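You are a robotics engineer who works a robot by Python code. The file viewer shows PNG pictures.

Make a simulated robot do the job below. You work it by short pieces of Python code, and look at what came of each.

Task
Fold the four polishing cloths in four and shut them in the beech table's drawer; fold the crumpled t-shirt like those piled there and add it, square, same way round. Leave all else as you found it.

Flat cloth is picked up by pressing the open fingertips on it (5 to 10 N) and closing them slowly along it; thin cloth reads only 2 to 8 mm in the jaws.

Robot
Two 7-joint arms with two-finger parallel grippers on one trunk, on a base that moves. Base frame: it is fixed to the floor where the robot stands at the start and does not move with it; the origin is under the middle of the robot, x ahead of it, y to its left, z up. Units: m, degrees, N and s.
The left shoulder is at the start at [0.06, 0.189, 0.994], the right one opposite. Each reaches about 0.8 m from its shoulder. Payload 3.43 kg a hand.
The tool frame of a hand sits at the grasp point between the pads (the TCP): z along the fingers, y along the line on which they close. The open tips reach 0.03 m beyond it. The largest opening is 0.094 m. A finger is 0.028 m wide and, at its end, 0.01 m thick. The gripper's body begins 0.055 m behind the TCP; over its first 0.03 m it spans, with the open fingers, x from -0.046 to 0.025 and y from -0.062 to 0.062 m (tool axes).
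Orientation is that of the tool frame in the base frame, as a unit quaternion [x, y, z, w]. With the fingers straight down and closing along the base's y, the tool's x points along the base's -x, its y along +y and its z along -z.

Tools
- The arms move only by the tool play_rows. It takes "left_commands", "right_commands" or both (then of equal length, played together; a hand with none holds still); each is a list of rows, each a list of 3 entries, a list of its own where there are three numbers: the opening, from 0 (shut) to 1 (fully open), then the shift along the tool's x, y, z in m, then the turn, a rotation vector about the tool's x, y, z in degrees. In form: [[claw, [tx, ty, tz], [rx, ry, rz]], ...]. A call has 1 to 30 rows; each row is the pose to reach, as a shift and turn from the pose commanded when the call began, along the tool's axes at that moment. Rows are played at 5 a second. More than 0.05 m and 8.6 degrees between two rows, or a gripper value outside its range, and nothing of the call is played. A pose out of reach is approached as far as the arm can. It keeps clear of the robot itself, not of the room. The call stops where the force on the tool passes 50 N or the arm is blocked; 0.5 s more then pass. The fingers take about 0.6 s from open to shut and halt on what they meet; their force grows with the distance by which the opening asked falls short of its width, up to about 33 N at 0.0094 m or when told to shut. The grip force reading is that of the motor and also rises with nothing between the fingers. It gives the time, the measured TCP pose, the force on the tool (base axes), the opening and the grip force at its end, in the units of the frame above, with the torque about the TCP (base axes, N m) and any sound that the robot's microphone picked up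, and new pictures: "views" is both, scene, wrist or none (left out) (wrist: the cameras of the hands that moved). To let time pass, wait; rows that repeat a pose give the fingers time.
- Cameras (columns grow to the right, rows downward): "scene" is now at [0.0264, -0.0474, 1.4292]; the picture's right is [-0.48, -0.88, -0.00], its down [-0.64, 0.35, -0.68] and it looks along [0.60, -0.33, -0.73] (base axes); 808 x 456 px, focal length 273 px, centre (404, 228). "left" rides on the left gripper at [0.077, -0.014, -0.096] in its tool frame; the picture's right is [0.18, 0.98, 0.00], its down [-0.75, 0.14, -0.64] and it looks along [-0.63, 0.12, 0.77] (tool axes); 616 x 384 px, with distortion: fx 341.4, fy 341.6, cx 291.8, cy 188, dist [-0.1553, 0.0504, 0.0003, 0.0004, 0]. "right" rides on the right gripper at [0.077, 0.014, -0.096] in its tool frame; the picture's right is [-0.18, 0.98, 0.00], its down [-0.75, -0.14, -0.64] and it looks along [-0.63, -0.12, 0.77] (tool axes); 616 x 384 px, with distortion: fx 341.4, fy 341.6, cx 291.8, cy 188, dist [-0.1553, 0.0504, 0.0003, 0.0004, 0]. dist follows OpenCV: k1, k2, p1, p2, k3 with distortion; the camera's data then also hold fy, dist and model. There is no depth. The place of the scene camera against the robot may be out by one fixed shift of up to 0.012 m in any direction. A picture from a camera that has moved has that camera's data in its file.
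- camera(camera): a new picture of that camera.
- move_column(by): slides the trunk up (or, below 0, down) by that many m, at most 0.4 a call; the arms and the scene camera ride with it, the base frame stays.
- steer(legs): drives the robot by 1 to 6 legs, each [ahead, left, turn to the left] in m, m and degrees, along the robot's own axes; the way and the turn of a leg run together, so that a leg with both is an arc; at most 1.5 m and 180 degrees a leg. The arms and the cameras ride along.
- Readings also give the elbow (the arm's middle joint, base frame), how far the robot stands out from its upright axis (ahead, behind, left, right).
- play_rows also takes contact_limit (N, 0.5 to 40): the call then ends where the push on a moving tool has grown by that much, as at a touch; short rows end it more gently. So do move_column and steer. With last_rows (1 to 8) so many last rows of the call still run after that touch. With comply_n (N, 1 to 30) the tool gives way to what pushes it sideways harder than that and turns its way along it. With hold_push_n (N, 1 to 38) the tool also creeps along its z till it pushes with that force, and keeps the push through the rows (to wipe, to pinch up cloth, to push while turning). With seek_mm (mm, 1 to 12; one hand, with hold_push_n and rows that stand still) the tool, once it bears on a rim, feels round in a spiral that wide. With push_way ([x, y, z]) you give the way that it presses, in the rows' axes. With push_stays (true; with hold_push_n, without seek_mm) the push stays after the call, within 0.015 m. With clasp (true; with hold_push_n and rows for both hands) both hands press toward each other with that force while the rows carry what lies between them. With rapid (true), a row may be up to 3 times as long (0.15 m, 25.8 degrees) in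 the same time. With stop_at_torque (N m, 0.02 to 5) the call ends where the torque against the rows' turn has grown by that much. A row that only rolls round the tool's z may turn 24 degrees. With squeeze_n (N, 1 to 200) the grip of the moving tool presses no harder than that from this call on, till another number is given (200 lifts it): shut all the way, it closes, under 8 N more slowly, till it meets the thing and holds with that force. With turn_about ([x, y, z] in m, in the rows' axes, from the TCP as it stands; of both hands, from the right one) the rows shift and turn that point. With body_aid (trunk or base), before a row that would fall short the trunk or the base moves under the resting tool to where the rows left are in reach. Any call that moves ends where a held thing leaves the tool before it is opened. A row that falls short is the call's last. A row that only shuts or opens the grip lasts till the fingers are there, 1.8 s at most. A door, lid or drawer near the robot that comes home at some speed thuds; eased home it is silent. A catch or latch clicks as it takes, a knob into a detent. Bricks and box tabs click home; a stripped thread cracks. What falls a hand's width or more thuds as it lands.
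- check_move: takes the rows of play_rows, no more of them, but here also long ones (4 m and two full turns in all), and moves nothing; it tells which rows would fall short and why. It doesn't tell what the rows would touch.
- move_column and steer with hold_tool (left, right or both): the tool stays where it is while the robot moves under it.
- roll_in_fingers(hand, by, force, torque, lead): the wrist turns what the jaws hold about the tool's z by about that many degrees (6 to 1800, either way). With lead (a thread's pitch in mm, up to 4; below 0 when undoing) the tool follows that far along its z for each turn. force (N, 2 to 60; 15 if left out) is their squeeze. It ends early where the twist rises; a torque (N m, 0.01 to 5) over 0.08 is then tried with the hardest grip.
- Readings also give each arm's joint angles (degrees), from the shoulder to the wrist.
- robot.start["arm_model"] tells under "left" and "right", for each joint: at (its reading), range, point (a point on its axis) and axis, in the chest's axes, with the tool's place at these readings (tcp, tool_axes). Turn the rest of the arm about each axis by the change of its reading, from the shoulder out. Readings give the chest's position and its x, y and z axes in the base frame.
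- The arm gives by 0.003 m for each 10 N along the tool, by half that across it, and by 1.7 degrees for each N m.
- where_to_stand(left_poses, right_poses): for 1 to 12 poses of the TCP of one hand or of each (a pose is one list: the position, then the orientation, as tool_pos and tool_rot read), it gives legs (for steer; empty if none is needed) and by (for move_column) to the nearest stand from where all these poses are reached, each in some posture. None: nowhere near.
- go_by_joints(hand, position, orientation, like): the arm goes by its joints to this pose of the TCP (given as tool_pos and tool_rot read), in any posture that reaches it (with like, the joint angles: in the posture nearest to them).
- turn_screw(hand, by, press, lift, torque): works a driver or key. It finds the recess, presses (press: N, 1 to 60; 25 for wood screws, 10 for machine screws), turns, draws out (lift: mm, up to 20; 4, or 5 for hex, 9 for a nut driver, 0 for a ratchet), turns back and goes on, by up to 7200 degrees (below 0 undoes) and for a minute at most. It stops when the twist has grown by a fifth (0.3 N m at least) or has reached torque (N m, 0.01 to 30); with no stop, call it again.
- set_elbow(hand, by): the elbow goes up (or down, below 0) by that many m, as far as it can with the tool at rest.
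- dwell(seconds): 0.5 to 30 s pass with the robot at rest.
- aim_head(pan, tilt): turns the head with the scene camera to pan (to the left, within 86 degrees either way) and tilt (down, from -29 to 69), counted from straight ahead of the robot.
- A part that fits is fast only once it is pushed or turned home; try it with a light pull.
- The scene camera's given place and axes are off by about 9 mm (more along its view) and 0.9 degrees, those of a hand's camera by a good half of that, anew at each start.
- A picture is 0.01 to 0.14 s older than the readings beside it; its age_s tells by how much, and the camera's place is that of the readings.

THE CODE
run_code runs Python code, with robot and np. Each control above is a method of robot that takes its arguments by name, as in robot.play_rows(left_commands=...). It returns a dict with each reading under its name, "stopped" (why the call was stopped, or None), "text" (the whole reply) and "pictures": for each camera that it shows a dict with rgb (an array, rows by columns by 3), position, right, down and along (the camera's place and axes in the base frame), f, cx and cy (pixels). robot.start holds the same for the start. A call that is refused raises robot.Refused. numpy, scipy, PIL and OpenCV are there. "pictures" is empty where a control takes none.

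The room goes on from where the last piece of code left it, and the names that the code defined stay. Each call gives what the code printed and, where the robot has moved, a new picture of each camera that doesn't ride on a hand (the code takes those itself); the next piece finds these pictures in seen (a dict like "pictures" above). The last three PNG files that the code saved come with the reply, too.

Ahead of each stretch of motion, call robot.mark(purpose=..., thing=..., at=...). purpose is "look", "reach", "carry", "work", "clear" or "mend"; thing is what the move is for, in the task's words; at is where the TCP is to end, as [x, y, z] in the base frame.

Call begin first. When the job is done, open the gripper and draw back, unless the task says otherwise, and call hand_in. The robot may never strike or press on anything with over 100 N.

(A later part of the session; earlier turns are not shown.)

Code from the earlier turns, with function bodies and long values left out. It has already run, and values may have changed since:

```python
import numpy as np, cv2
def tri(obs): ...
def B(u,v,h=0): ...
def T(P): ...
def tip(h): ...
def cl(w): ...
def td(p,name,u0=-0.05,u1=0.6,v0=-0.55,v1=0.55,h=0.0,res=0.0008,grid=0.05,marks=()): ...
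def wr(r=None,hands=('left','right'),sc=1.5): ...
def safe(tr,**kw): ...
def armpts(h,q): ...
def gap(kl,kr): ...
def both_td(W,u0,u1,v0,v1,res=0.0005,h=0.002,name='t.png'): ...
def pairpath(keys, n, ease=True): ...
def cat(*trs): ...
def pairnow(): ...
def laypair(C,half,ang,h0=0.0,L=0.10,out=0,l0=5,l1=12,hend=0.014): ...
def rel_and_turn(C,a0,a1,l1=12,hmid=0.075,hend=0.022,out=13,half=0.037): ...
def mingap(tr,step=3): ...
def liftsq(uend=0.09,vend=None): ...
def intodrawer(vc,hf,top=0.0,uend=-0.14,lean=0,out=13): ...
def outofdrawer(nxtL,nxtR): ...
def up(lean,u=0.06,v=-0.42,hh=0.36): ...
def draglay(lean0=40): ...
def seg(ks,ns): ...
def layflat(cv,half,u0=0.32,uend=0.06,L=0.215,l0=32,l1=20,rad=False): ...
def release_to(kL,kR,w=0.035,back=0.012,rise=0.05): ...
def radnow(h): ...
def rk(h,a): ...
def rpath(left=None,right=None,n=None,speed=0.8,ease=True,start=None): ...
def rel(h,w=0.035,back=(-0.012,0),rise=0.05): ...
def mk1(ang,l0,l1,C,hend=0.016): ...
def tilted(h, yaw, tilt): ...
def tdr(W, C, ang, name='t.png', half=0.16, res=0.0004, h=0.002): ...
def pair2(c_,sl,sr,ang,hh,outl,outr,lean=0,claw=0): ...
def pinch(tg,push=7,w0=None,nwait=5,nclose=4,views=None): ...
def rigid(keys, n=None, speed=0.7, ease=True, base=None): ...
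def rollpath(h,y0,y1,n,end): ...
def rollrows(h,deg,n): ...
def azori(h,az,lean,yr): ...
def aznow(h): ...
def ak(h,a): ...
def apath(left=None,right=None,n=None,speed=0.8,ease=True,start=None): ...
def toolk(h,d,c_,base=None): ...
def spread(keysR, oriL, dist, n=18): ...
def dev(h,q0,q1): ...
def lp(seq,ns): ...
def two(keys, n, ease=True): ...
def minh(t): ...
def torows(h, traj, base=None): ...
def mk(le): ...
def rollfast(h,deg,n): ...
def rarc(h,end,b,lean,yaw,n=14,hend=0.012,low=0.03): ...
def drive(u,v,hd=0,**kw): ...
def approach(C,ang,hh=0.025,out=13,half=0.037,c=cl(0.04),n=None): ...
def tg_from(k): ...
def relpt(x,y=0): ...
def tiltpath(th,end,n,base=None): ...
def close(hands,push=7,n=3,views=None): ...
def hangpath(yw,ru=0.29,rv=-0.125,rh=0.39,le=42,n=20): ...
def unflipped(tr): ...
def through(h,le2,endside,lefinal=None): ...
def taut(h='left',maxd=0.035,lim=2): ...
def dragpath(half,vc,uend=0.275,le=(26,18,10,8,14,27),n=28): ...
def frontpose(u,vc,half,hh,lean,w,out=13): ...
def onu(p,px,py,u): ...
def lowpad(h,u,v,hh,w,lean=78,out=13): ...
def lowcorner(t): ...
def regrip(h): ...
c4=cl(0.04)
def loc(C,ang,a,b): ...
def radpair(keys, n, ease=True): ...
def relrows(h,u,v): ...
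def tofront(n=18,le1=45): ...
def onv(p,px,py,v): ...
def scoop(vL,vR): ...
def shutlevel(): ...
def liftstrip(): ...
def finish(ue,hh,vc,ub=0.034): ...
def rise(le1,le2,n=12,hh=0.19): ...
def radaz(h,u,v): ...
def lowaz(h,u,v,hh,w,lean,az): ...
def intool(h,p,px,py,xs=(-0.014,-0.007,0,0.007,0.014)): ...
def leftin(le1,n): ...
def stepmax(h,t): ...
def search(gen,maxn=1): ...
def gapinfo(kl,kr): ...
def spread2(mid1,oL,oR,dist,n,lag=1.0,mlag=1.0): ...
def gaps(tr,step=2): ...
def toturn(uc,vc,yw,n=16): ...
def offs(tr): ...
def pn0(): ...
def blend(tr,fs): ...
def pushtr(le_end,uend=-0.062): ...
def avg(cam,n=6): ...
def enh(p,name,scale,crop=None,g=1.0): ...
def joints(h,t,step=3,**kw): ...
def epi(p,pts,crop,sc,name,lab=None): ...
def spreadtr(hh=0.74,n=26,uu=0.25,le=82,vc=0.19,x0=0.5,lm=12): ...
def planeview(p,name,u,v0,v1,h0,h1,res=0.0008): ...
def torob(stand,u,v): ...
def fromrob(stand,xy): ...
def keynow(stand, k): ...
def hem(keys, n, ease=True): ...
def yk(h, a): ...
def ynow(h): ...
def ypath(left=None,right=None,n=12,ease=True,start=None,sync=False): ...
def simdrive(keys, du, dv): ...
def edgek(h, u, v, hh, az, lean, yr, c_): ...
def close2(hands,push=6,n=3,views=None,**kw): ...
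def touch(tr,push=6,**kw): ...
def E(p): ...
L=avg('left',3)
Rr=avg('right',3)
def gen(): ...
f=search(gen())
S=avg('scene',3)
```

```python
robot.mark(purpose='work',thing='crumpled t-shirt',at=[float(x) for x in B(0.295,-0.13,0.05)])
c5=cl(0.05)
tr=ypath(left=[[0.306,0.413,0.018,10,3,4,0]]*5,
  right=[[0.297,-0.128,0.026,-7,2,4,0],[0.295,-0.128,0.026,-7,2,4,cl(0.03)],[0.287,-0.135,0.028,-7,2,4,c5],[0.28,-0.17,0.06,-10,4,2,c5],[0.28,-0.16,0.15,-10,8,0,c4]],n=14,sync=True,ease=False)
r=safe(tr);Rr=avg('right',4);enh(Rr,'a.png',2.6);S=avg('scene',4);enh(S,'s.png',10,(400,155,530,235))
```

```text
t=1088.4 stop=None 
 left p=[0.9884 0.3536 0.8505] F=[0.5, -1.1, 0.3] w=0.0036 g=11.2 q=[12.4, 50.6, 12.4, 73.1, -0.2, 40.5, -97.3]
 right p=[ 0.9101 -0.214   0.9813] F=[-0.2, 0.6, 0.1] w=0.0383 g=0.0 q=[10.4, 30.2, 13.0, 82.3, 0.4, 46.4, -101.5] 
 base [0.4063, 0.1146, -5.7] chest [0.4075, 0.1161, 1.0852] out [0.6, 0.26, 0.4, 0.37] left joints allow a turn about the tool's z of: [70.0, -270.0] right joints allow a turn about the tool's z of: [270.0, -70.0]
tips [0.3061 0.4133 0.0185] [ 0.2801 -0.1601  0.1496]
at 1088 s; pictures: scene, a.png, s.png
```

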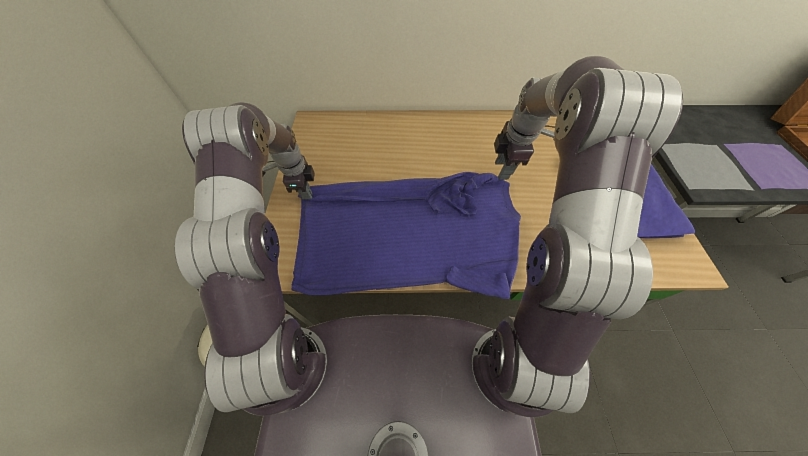

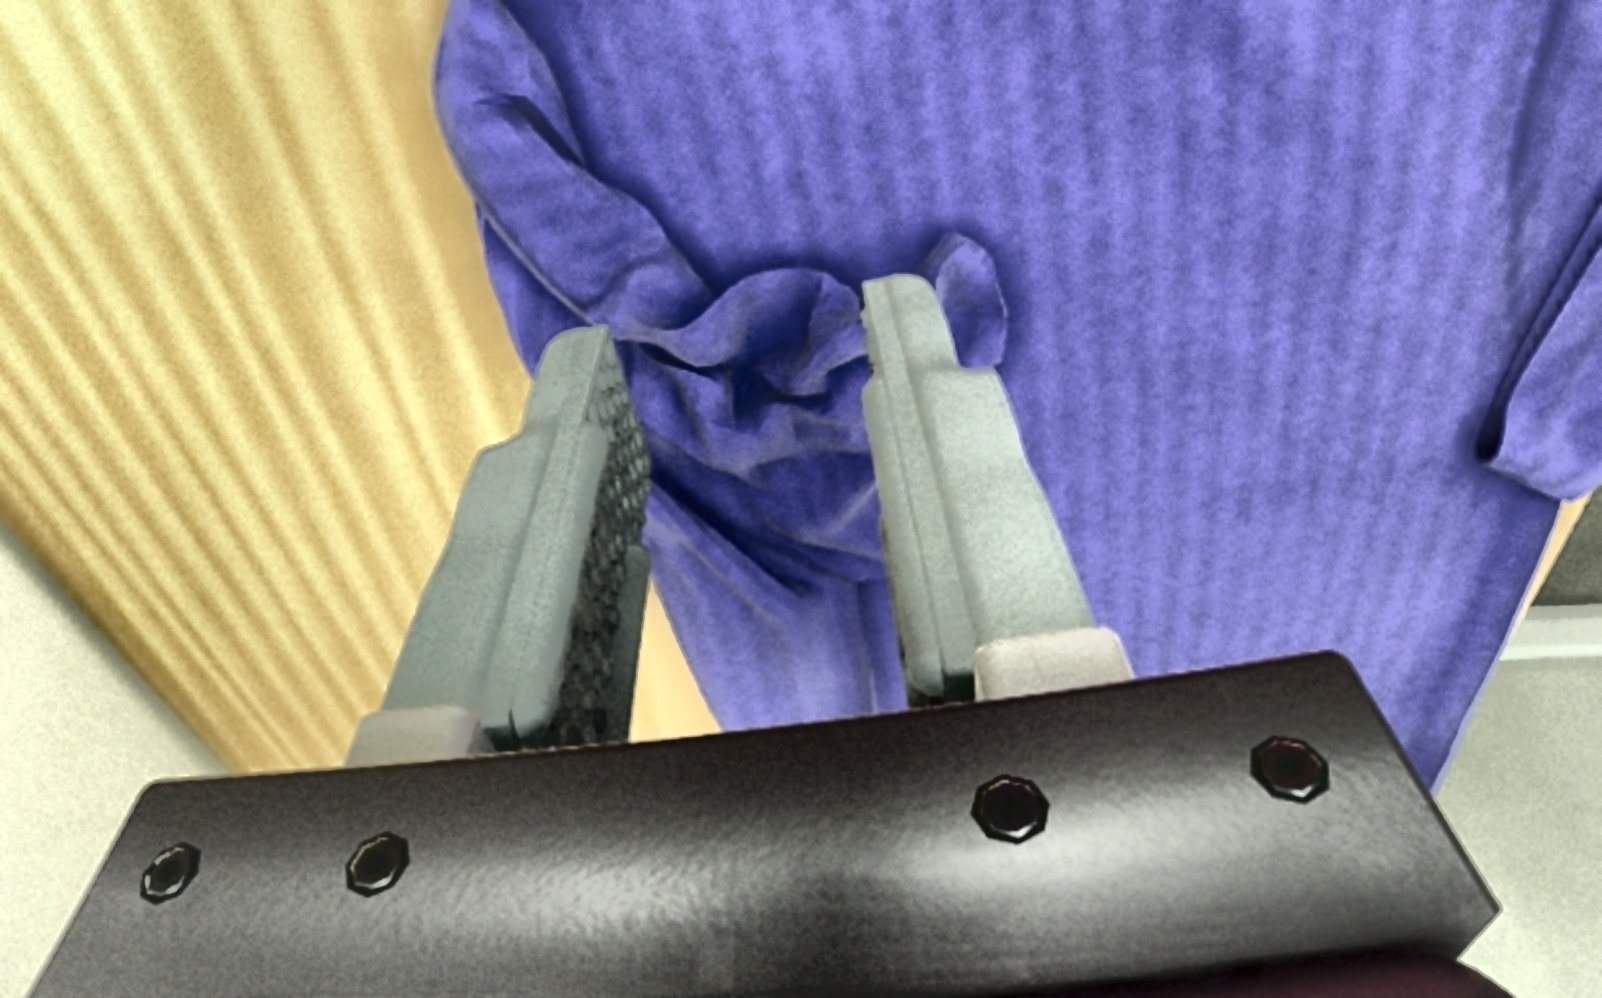

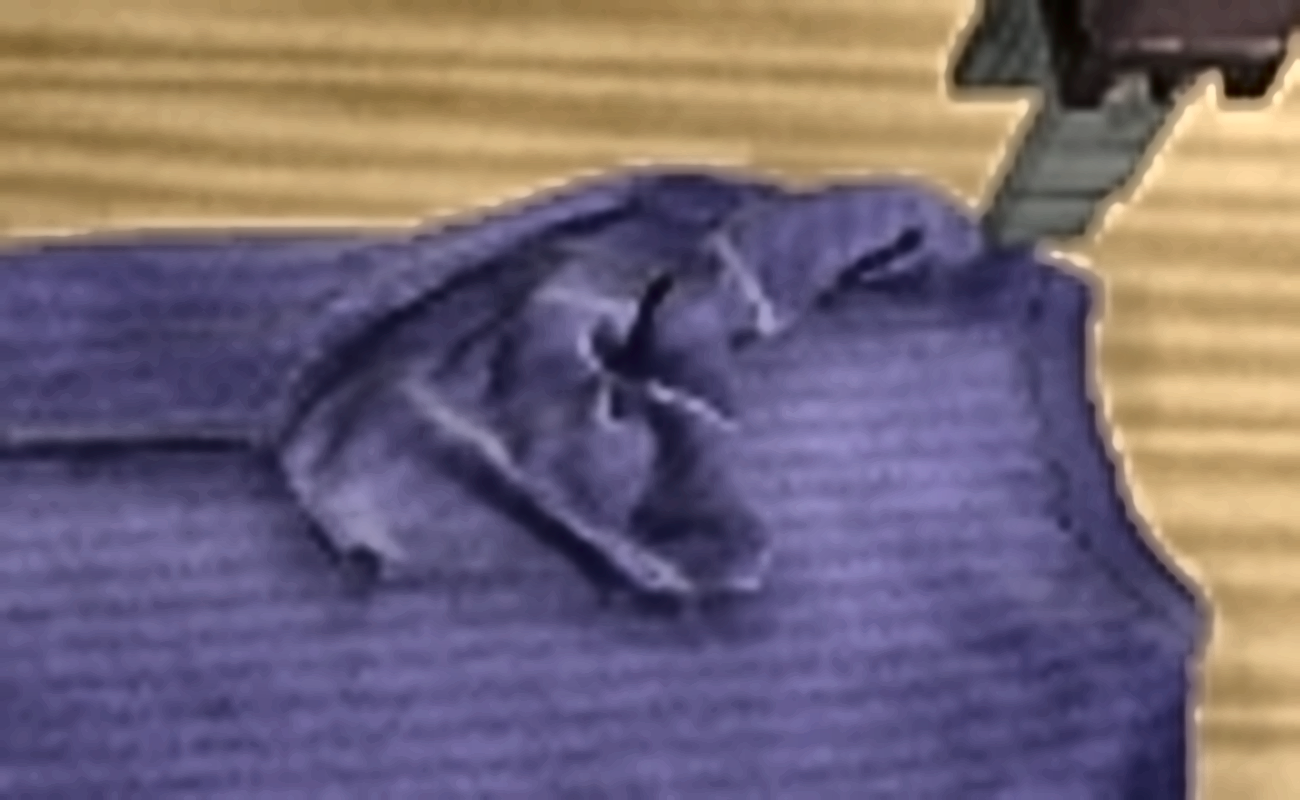

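```python
for a,b in[((958,236),(765,550)),((1003,362),(690,592)),((990,255),(758,588)),((790,270),(735,420)),((720,292),(765,332))]:
    X,e=tri([(Rr,a[0]/2.6,a[1]/2.6),(S,400+b[0]/10,155+b[1]/10)]);print(T(X),e)
both_td({'r':E(Rr),'s':E(S)},0.18,0.45,-0.26,0.06,0.00036,h=0.016)
```

```text
[ 0.2427 -0.1187  0.0146] [array([-1.6,  1.9]), array([0.4, 0.4])]
[ 0.2261 -0.0858  0.0268] [array([ 4.7, -4.8]), array([-1.1, -1.4])]
[ 0.2315 -0.1131  0.0139] [array([ 0.6, -0.7]), array([-0.2, -0.2])]
[ 0.2941 -0.1154  0.016 ] [array([ 0.1, -0.1]), array([-0., -0.])]
[ 0.3111 -0.1221  0.0393] [array([ 0.5, -0.6]), array([-0.1, -0.2])]
at 1088 s; pictures: t.png
```

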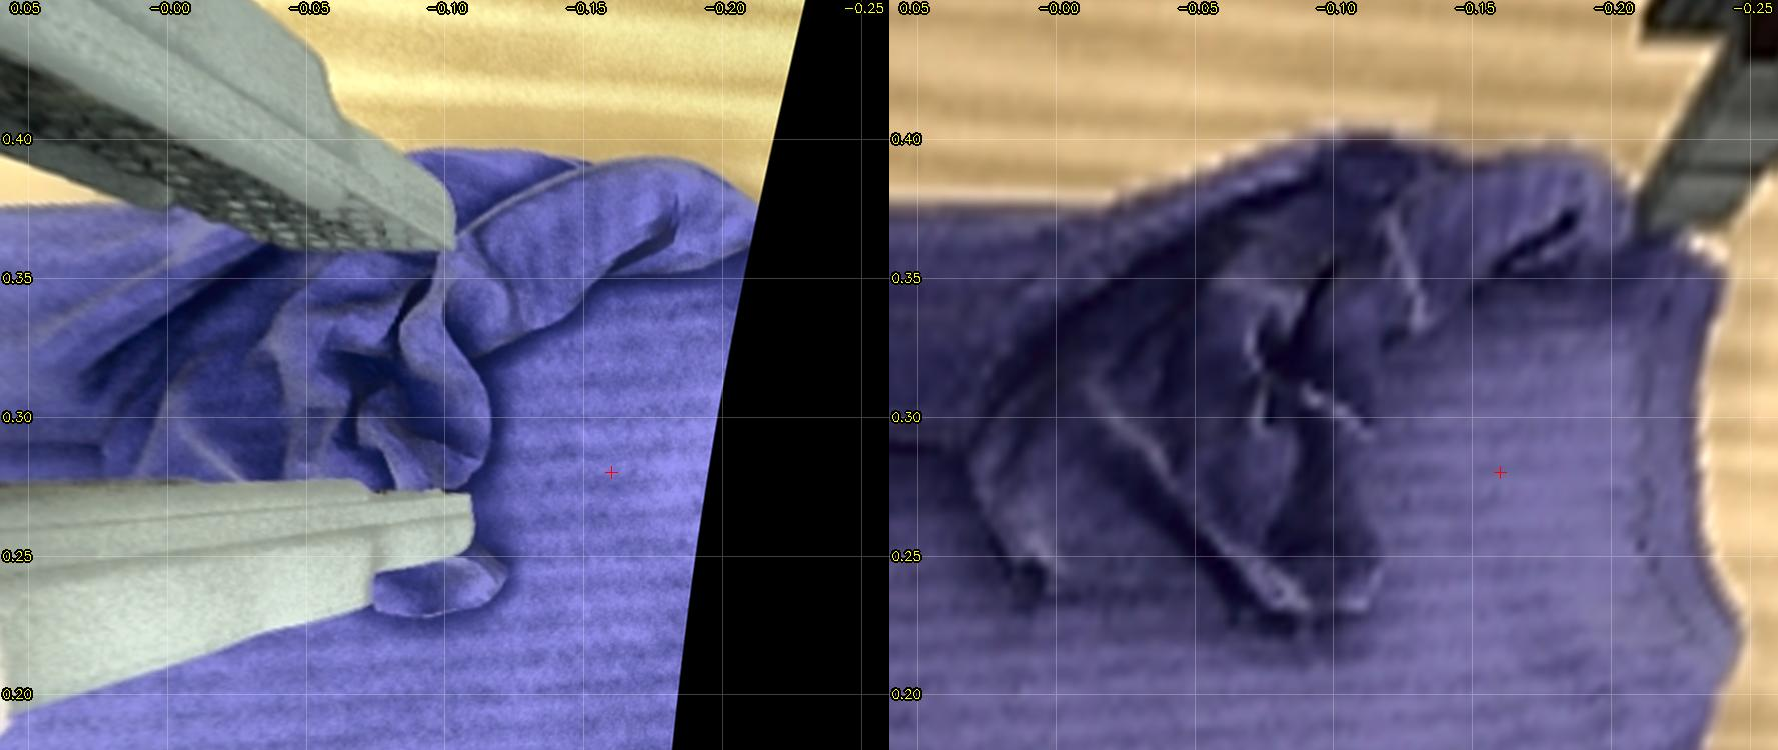

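```python
robot.mark(purpose='reach',thing='crumpled t-shirt',at=[float(x) for x in B(0.242,-0.102,0.04)])
r=safe(ypath(right=[[0.243,-0.108,0.05,-6,3,0,cl(0.042)],[0.241,-0.104,0.010,-5,1,0,cl(0.042)]],n=8))
Rr=avg('right',2);enh(Rr,'a.png',2)
if np.linalg.norm(r['right_wrist_force'])<5:
    r=close2(['right'],0,3)
Rr=avg('right',2);enh(Rr,'b.png',2)
```

```text
t=1090.5 stop=None 
 left p=[0.9882 0.3537 0.8506] F=[0.4, -1.0, 0.5] w=0.0036 g=11.5 q=[12.4, 50.5, 12.4, 73.2, -0.2, 40.4, -97.3]
 right p=[ 0.8791 -0.1555  0.8424] F=[-0.7, 0.2, 1.3] w=0.0413 g=0.1 q=[4.0, 39.2, 22.0, 85.2, -0.1, 32.3, -95.0] 
 base [0.4063, 0.1146, -5.7] chest [0.4075, 0.1162, 1.0852] out [0.6, 0.26, 0.4, 0.32] right joints allow a turn about the tool's z of: [260.0, -70.0]
tips [0.306  0.4133 0.0187] [ 0.2406 -0.104   0.0104]
t=1096.9 stop=None 
 left p=[0.9883 0.3537 0.8505] F=[0.4, -1.1, 0.3] w=0.0036 g=11.2 q=[12.4, 50.6, 12.4, 73.2, -0.2, 40.4, -97.3]
 right p=[ 0.8792 -0.1558  0.8422] F=[-0.5, 0.2, 1.0] w=0.0043 g=10.3 q=[4.0, 39.4, 21.9, 85.0, -0.2, 32.7, -94.9] 
 base [0.4063, 0.1146, -5.7] chest [0.4076, 0.1162, 1.0852] out [0.6, 0.26, 0.4, 0.32] right joints allow a turn about the tool's z of: [260.0, -70.0]
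at 1097 s; pictures: scene, a.png, b.png
```

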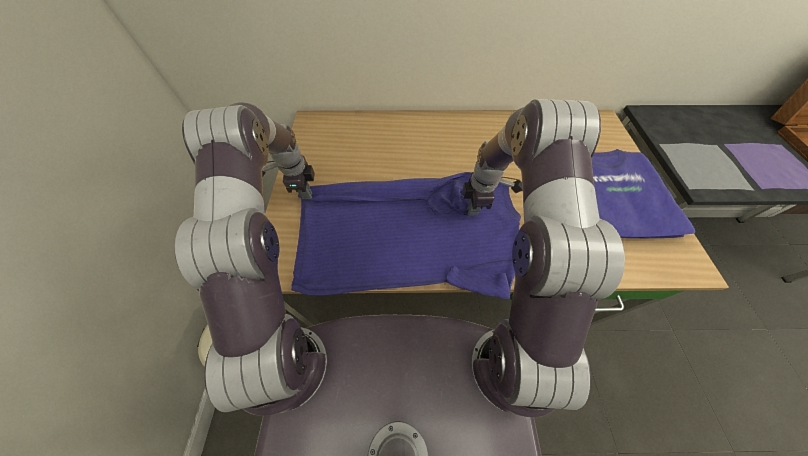

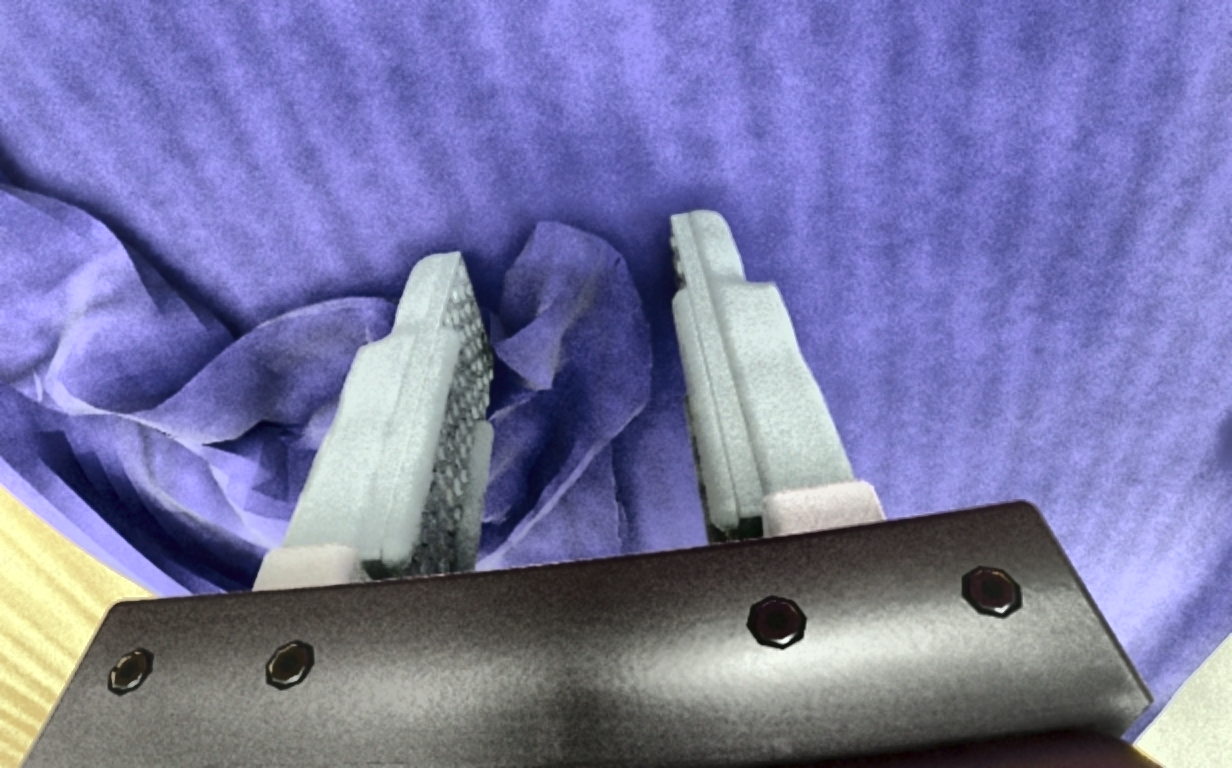

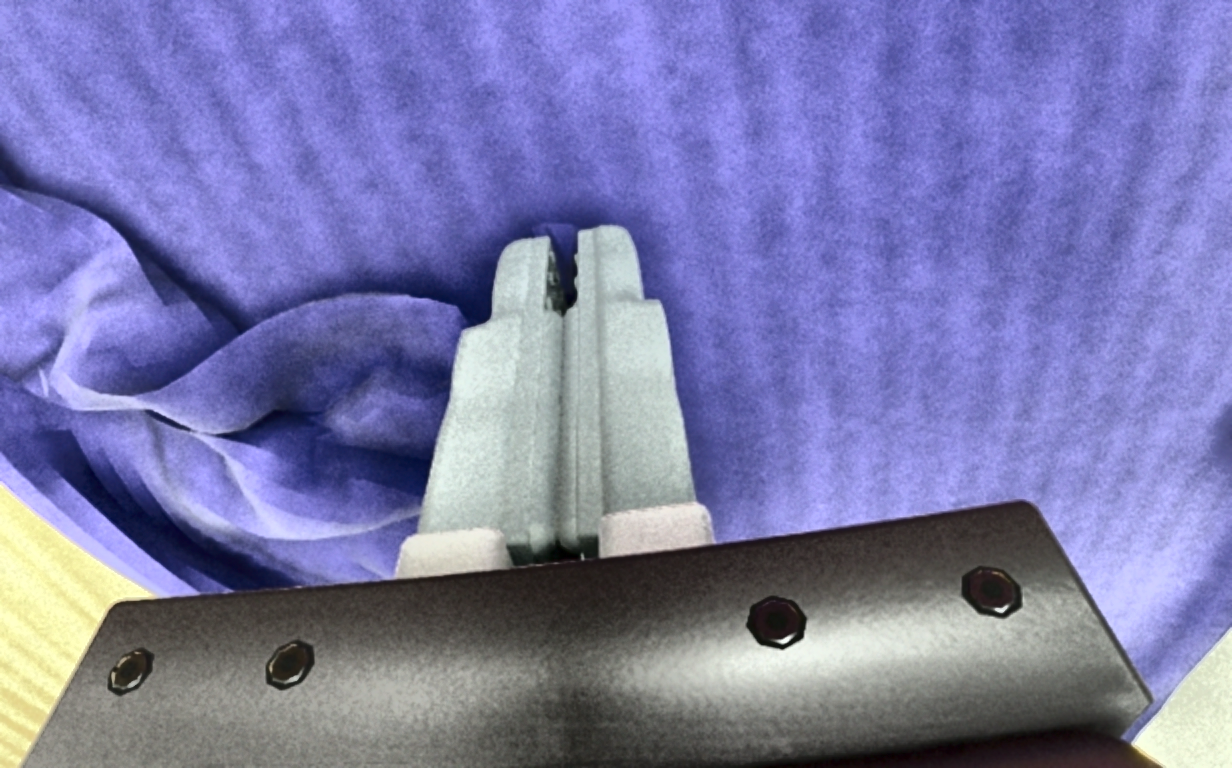

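```python
robot.mark(purpose='work',thing='crumpled t-shirt',at=[float(x) for x in B(0.2,-0.13,0.06)])
r=safe(ypath(right=[[0.235,-0.115,0.045,-7,1,0,0],[0.205,-0.135,0.04,-9,1,0,0]],n=7))
Rr=avg('right',3);enh(Rr,'a.png',2);S=avg('scene',4);td(E(S),'t.png',0.1,0.47,-0.3,0.15,0.012,0.0004)
```

```text
t=1098.7 stop=None 
 left p=[0.9882 0.3536 0.8506] F=[0.3, -1.3, 0.4] w=0.0036 g=10.8 q=[12.4, 50.6, 12.4, 73.1, -0.2, 40.5, -97.3]
 right p=[ 0.8403 -0.1832  0.8717] F=[0.0, 1.0, 0.5] w=0.0043 g=10.3 q=[8.9, 30.4, 23.7, 93.4, 0.1, 31.4, -100.0] 
 base [0.4063, 0.1146, -5.7] chest [0.4073, 0.1161, 1.0852] out [0.6, 0.26, 0.4, 0.35] right joints allow a turn about the tool's z of: [270.0, -70.0]
tips [0.3059 0.4132 0.0186] [ 0.2043 -0.1349  0.0397]
at 1099 s; pictures: scene, a.png, t.png
```

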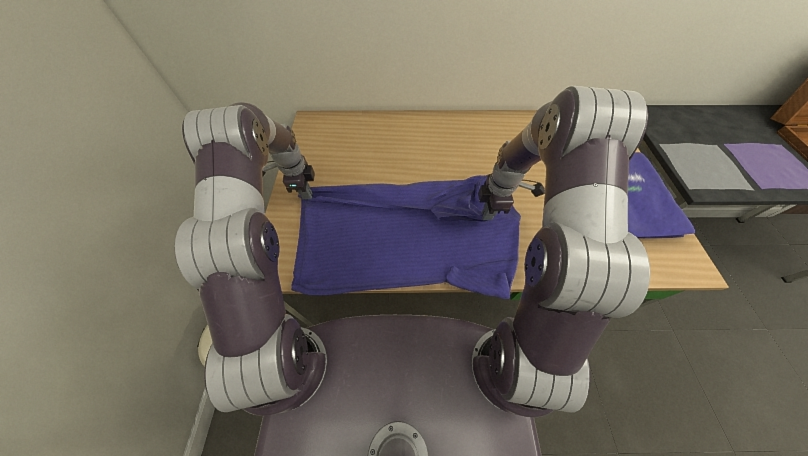

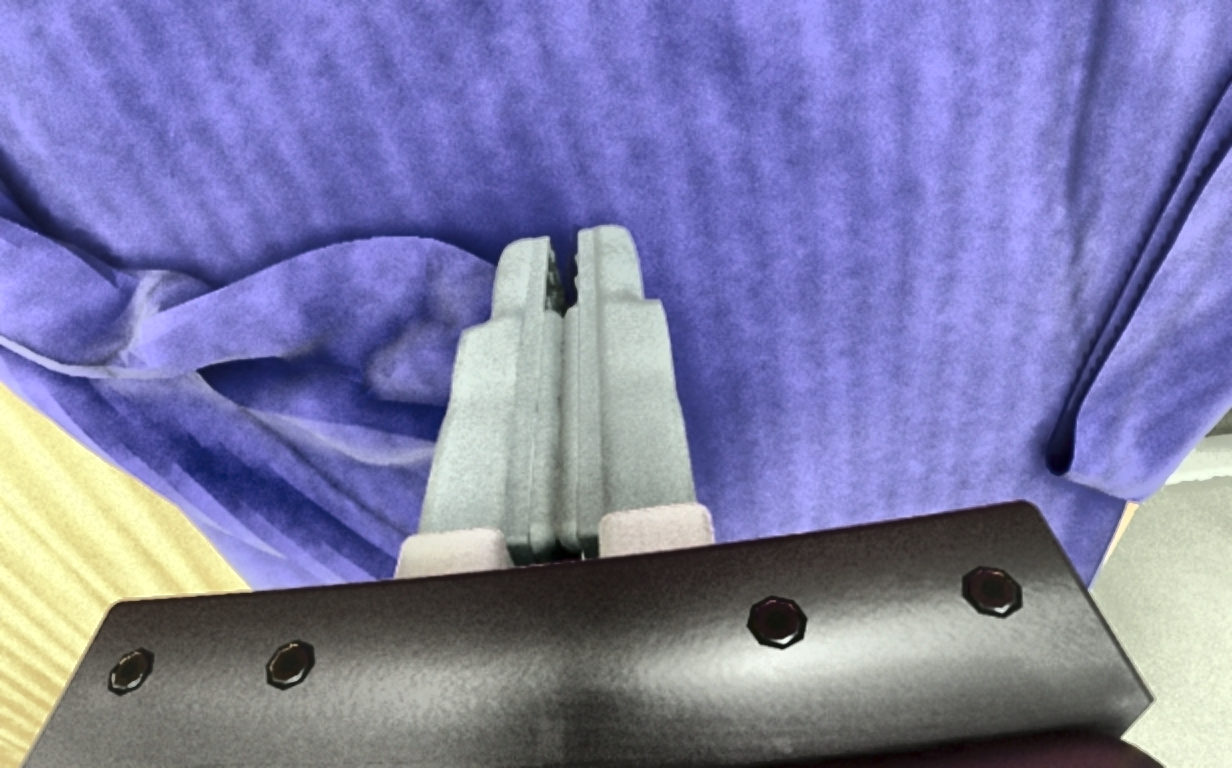

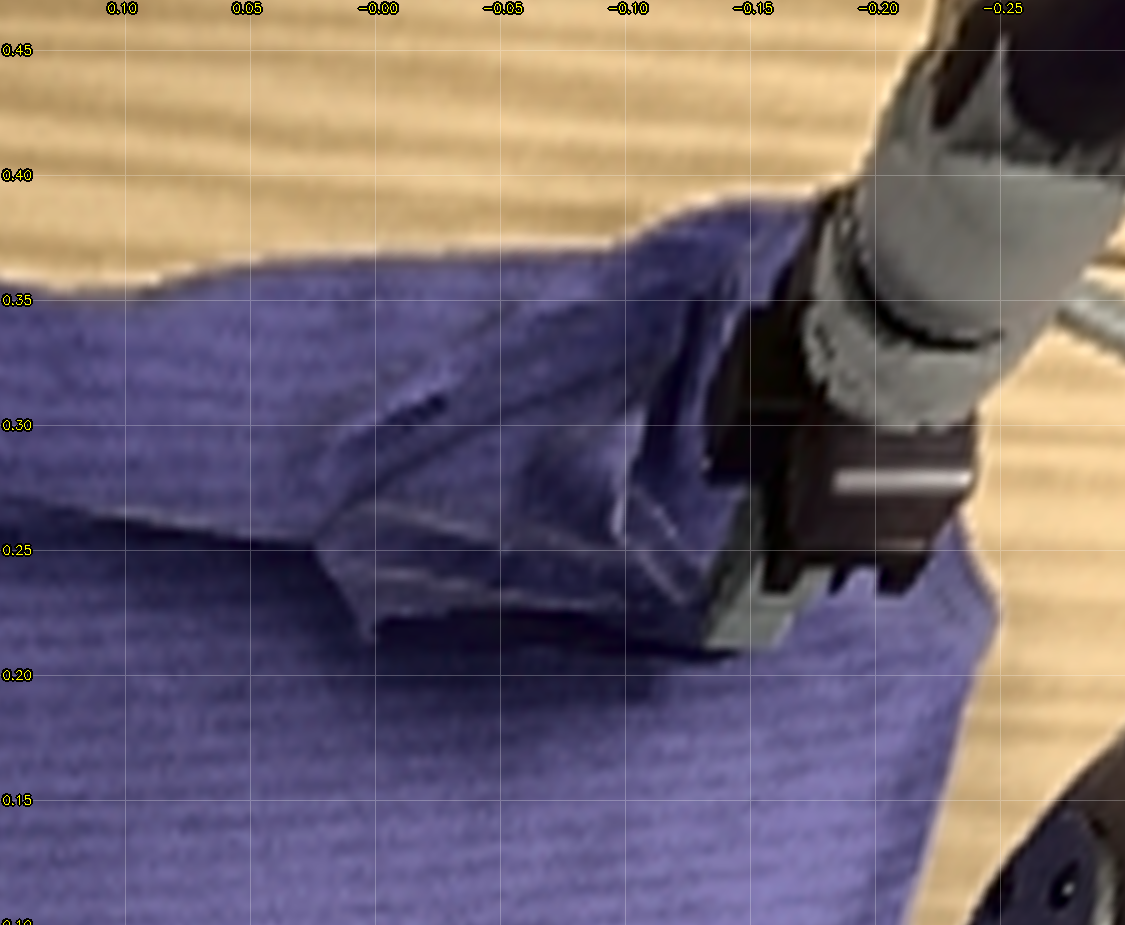

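```python
robot.mark(purpose='mend',thing='crumpled t-shirt',at=[float(x) for x in B(0.3,-0.135,0.07)])
def gen():
    for ll,lr in((16,24),(20,28)):
        yield (ll,lr),ypath(left=[[0.335,0.414,0.05,10,8,6,0],[0.39,0.417,0.062,10,ll,10,0],[0.355,0.415,0.045,10,9,6,0],[0.314,0.413,0.018,10,3,4,0]],
             right=[[0.30,-0.13,0.135,-6,12,0,0],[0.43,-0.128,0.16,-5,lr,0,0],[0.365,-0.138,0.10,-6,12,0,0],[0.297,-0.142,0.04,-7,3,0,0]],n=22,sync=True)
f=search(gen())
r=safe(f[0][1]);W=wr();S=avg('scene',3)
td(E(S),'t.png',0.1,0.5,-0.35,0.55,0.01,0.0006)
```

```text
found [(16, 24)]
t=1103.7 stop=None 
 left p=[0.9967 0.3527 0.8494] F=[0.5, -1.3, 0.4] w=0.0036 g=11.3 q=[12.4, 52.6, 11.7, 69.8, 0.5, 42.9, -97.7]
 right p=[ 0.9311 -0.1982  0.8722] F=[-0.3, 1.0, 0.4] w=0.0043 g=10.1 q=[7.8, 45.3, 16.4, 72.6, 0.0, 42.4, -99.1] 
 base [0.4064, 0.1146, -5.7] chest [0.4077, 0.1161, 1.0852] out [0.61, 0.26, 0.4, 0.36] left joints allow a turn about the tool's z of: [70.0, -270.0] right joints allow a turn about the tool's z of: [270.0, -70.0]
tips [0.3143 0.4128 0.0174] [ 0.2972 -0.1421  0.0402]
at 1104 s; pictures: scene, w.png, t.png
```

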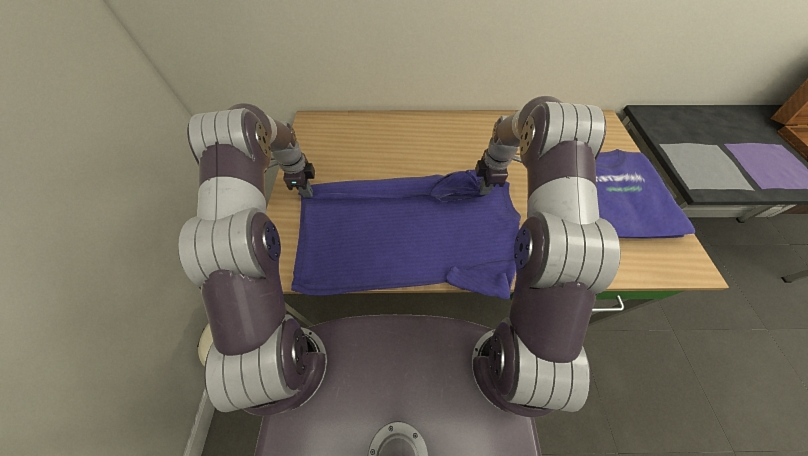

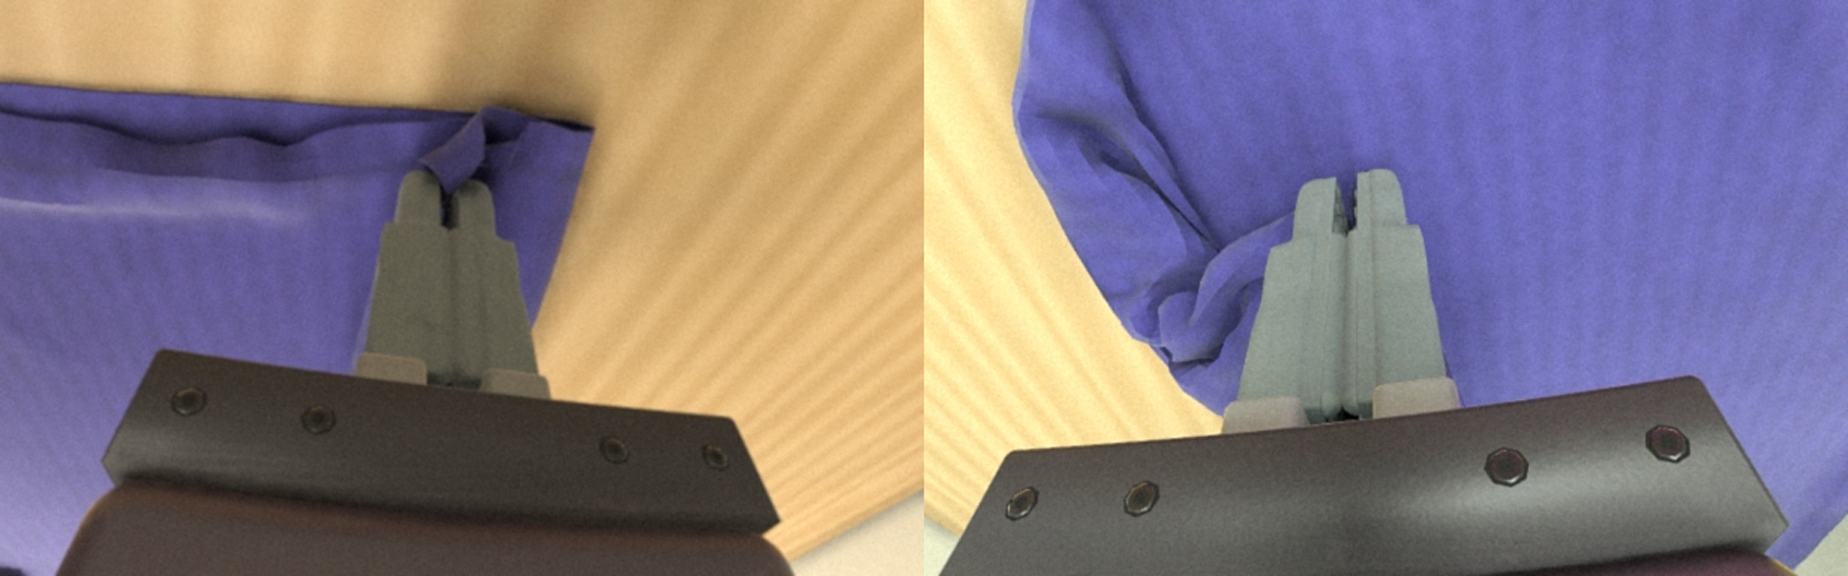

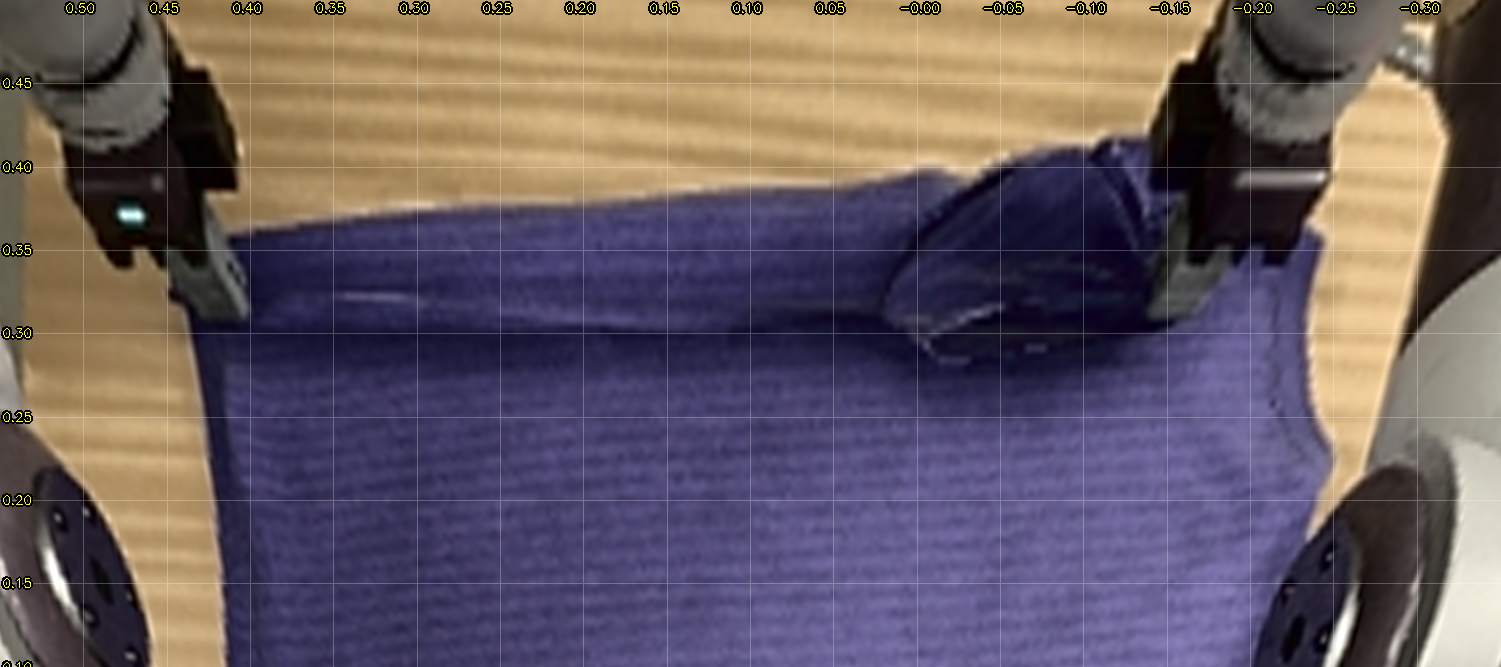

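```python
robot.mark(purpose='work',thing='crumpled t-shirt',at=[float(x) for x in B(0.215,-0.115,0.055)])
c28=cl(0.028)
tr=ypath(left=[[0.308,0.412,0.014,10,2,4,0],[0.305,0.412,0.013,10,2,4,cl(0.016)],[0.292,0.412,0.013,10,2,4,c28],[0.258,0.412,0.013,10,2,4,c28],[0.25,0.412,0.04,11,3,4,c28],[0.22,0.41,0.14,12,5,2,c4]],
   right=[[0.293,-0.134,0.034,-7,2,0,0],[0.29,-0.13,0.032,-7,2,0,0],[0.283,-0.127,0.03,-7,2,0,0],[0.255,-0.122,0.03,-7,2,0,0],[0.235,-0.119,0.028,-7,2,0,0],[0.212,-0.115,0.024,-7,1,0,0]],n=16,sync=True,ease=False)
r=safe(tr);W=wr();S=avg('scene',3)
td(E(S),'t.png',0.1,0.5,-0.35,0.55,0.01,0.0006)
```

```text
t=1107.7 stop=None 
 left p=[0.9003 0.3585 0.9722] F=[0.2, -0.9, -0.1] w=0.0386 g=0.1 q=[14.5, 21.0, 15.9, 96.9, 0.2, 40.7, -101.5]
 right p=[ 0.85   -0.1637  0.8568] F=[-0.1, 0.6, 0.3] w=0.0043 g=9.8 q=[5.9, 32.4, 25.4, 90.6, 0.1, 30.5, -97.3] 
 base [0.4063, 0.1146, -5.7] chest [0.4068, 0.1163, 1.0854] out [0.52, 0.26, 0.39, 0.33] left joints allow a turn about the tool's z of: [70.0, -270.0] right joints allow a turn about the tool's z of: [270.0, -70.0]
tips [0.219  0.4106 0.1403] [ 0.2122 -0.1146  0.0248]
at 1110 s; pictures: scene, w.png, t.png
```

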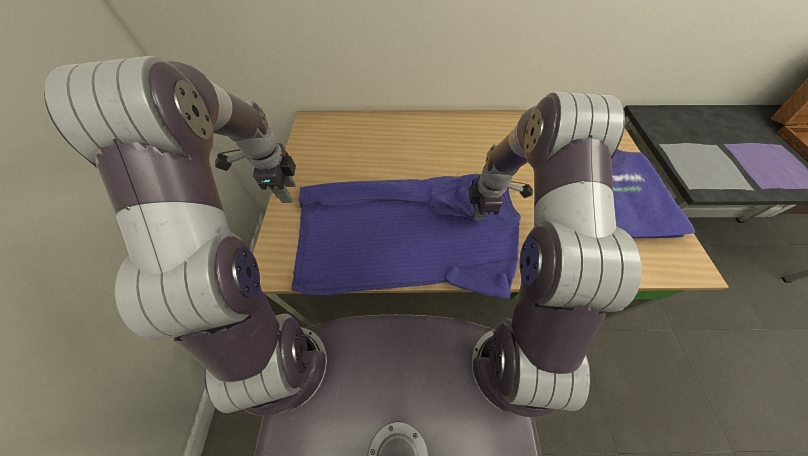

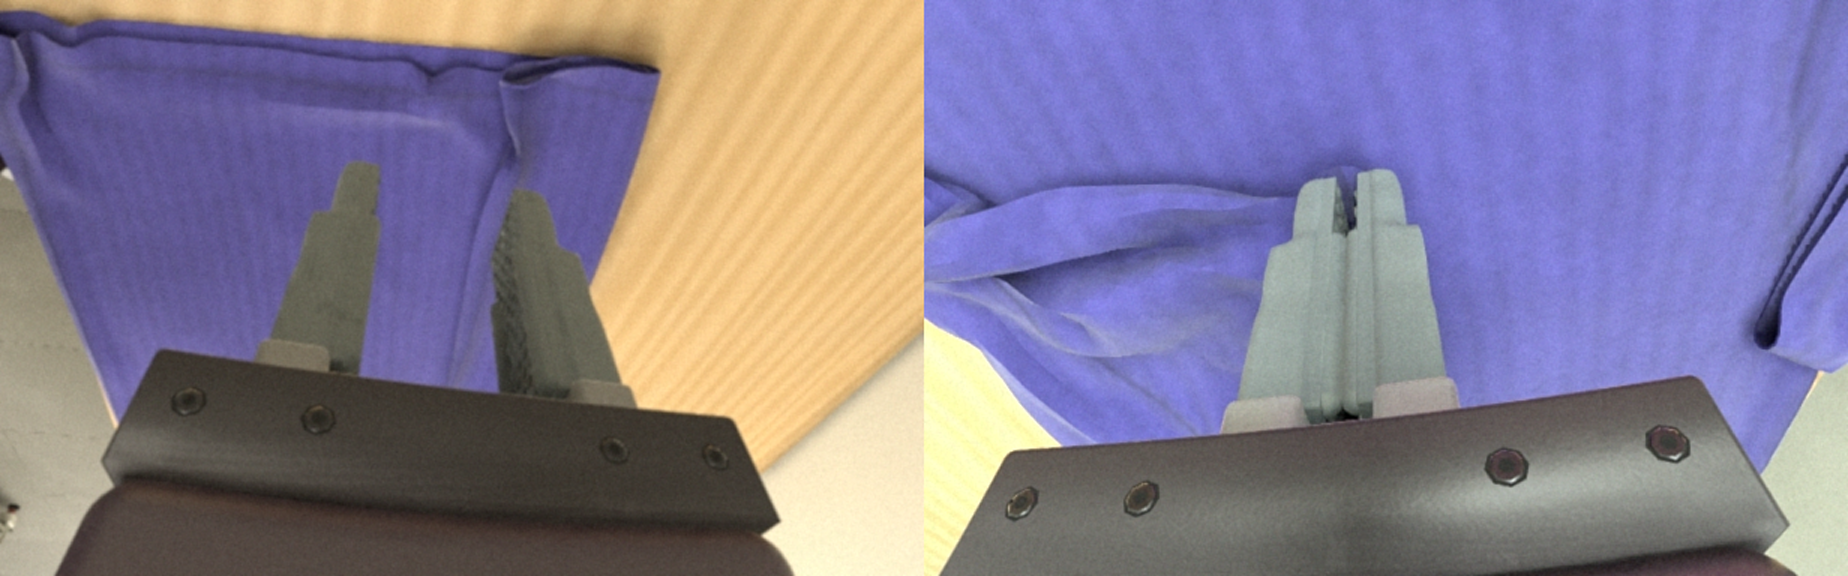

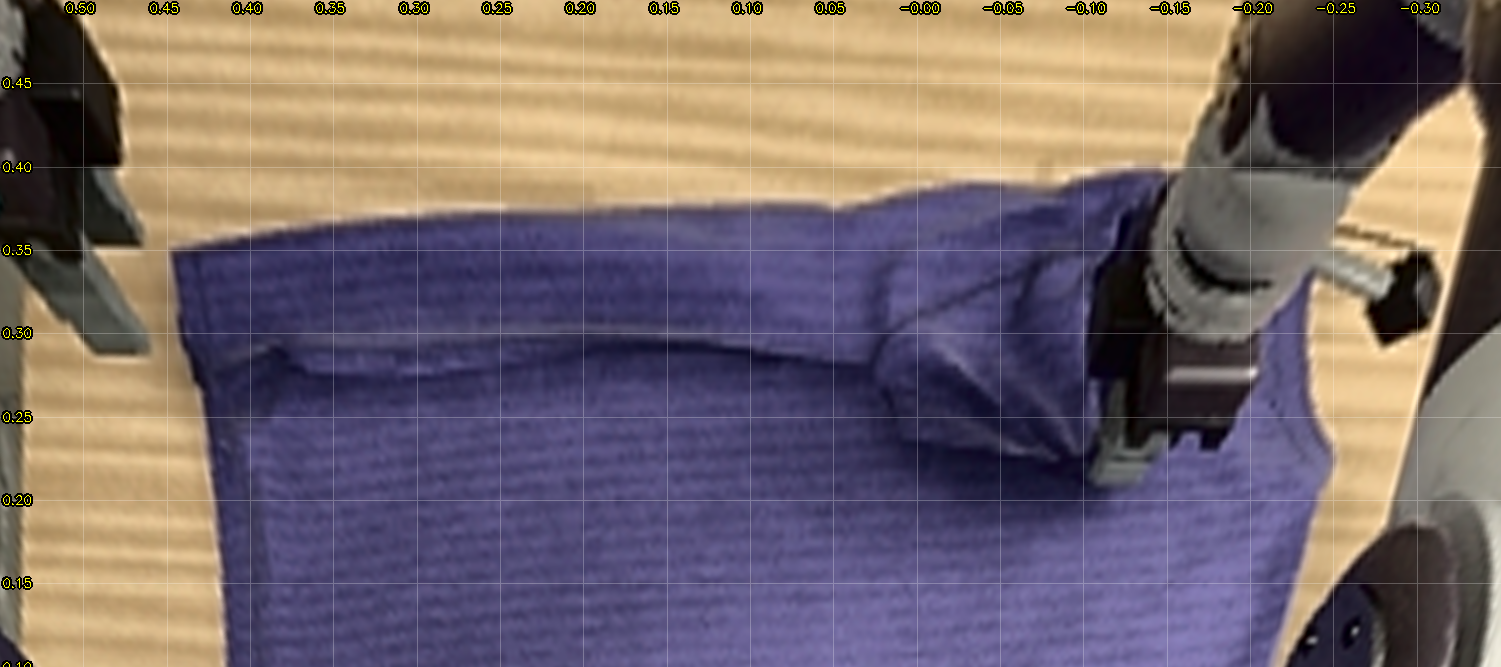

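```python
robot.mark(purpose='clear',thing='crumpled t-shirt',at=[float(x) for x in B(0.2,-0.14,0.17)])
tr=ypath(right=[[0.212,-0.116,0.017,-7,1,0,0],[0.211,-0.116,0.016,-7,1,0,cl(0.016)],[0.205,-0.116,0.016,-7,1,0,c28],[0.178,-0.118,0.016,-7,1,0,c28],[0.172,-0.12,0.045,-8,2,0,c28],[0.20,-0.14,0.14,-10,4,0,c4]],n=13,ease=False)
r=safe(tr)
robot.mark(purpose='reach',thing='crumpled t-shirt',at=[float(x) for x in B(0.0,-0.14,0.17)])
r=drive(-0.45,0.125,0);print(tip('left'),tip('right'))
S=avg('scene',4);L=avg('left',3);Rr=avg('right',3);enh(np.concatenate([L['rgb'],Rr['rgb']],1),'w.png',1.5)
td(E(S),'t.png',-0.12,0.5,-0.35,0.55,0.008,0.0006)
```

```text
t=1113.5 stop=None 
 left p=[0.9005 0.3583 0.9719] F=[0.2, -0.7, -0.1] w=0.0386 g=0.0 q=[14.5, 21.1, 15.9, 96.8, 0.2, 40.8, -101.5]
 right p=[ 0.8344 -0.1879  0.971 ] F=[-0.4, 0.5, 0.4] w=0.0370 g=0.0 q=[9.8, 17.5, 20.2, 96.7, 0.4, 41.7, -101.3] 
 base [0.4063, 0.1146, -5.7] chest [0.4067, 0.1163, 1.0854] out [0.51, 0.26, 0.39, 0.36] right joints allow a turn about the tool's z of: [270.0, -70.0]
tips [0.2192 0.4104 0.14  ] [ 0.2002 -0.1403  0.1391]
stopped None rob [-0.4537  0.1296 -0.5   ]
[0.0238 0.4183 0.1397] [ 0.0115 -0.1326  0.1393]
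at 1116 s; pictures: scene, w.png, t.png
```

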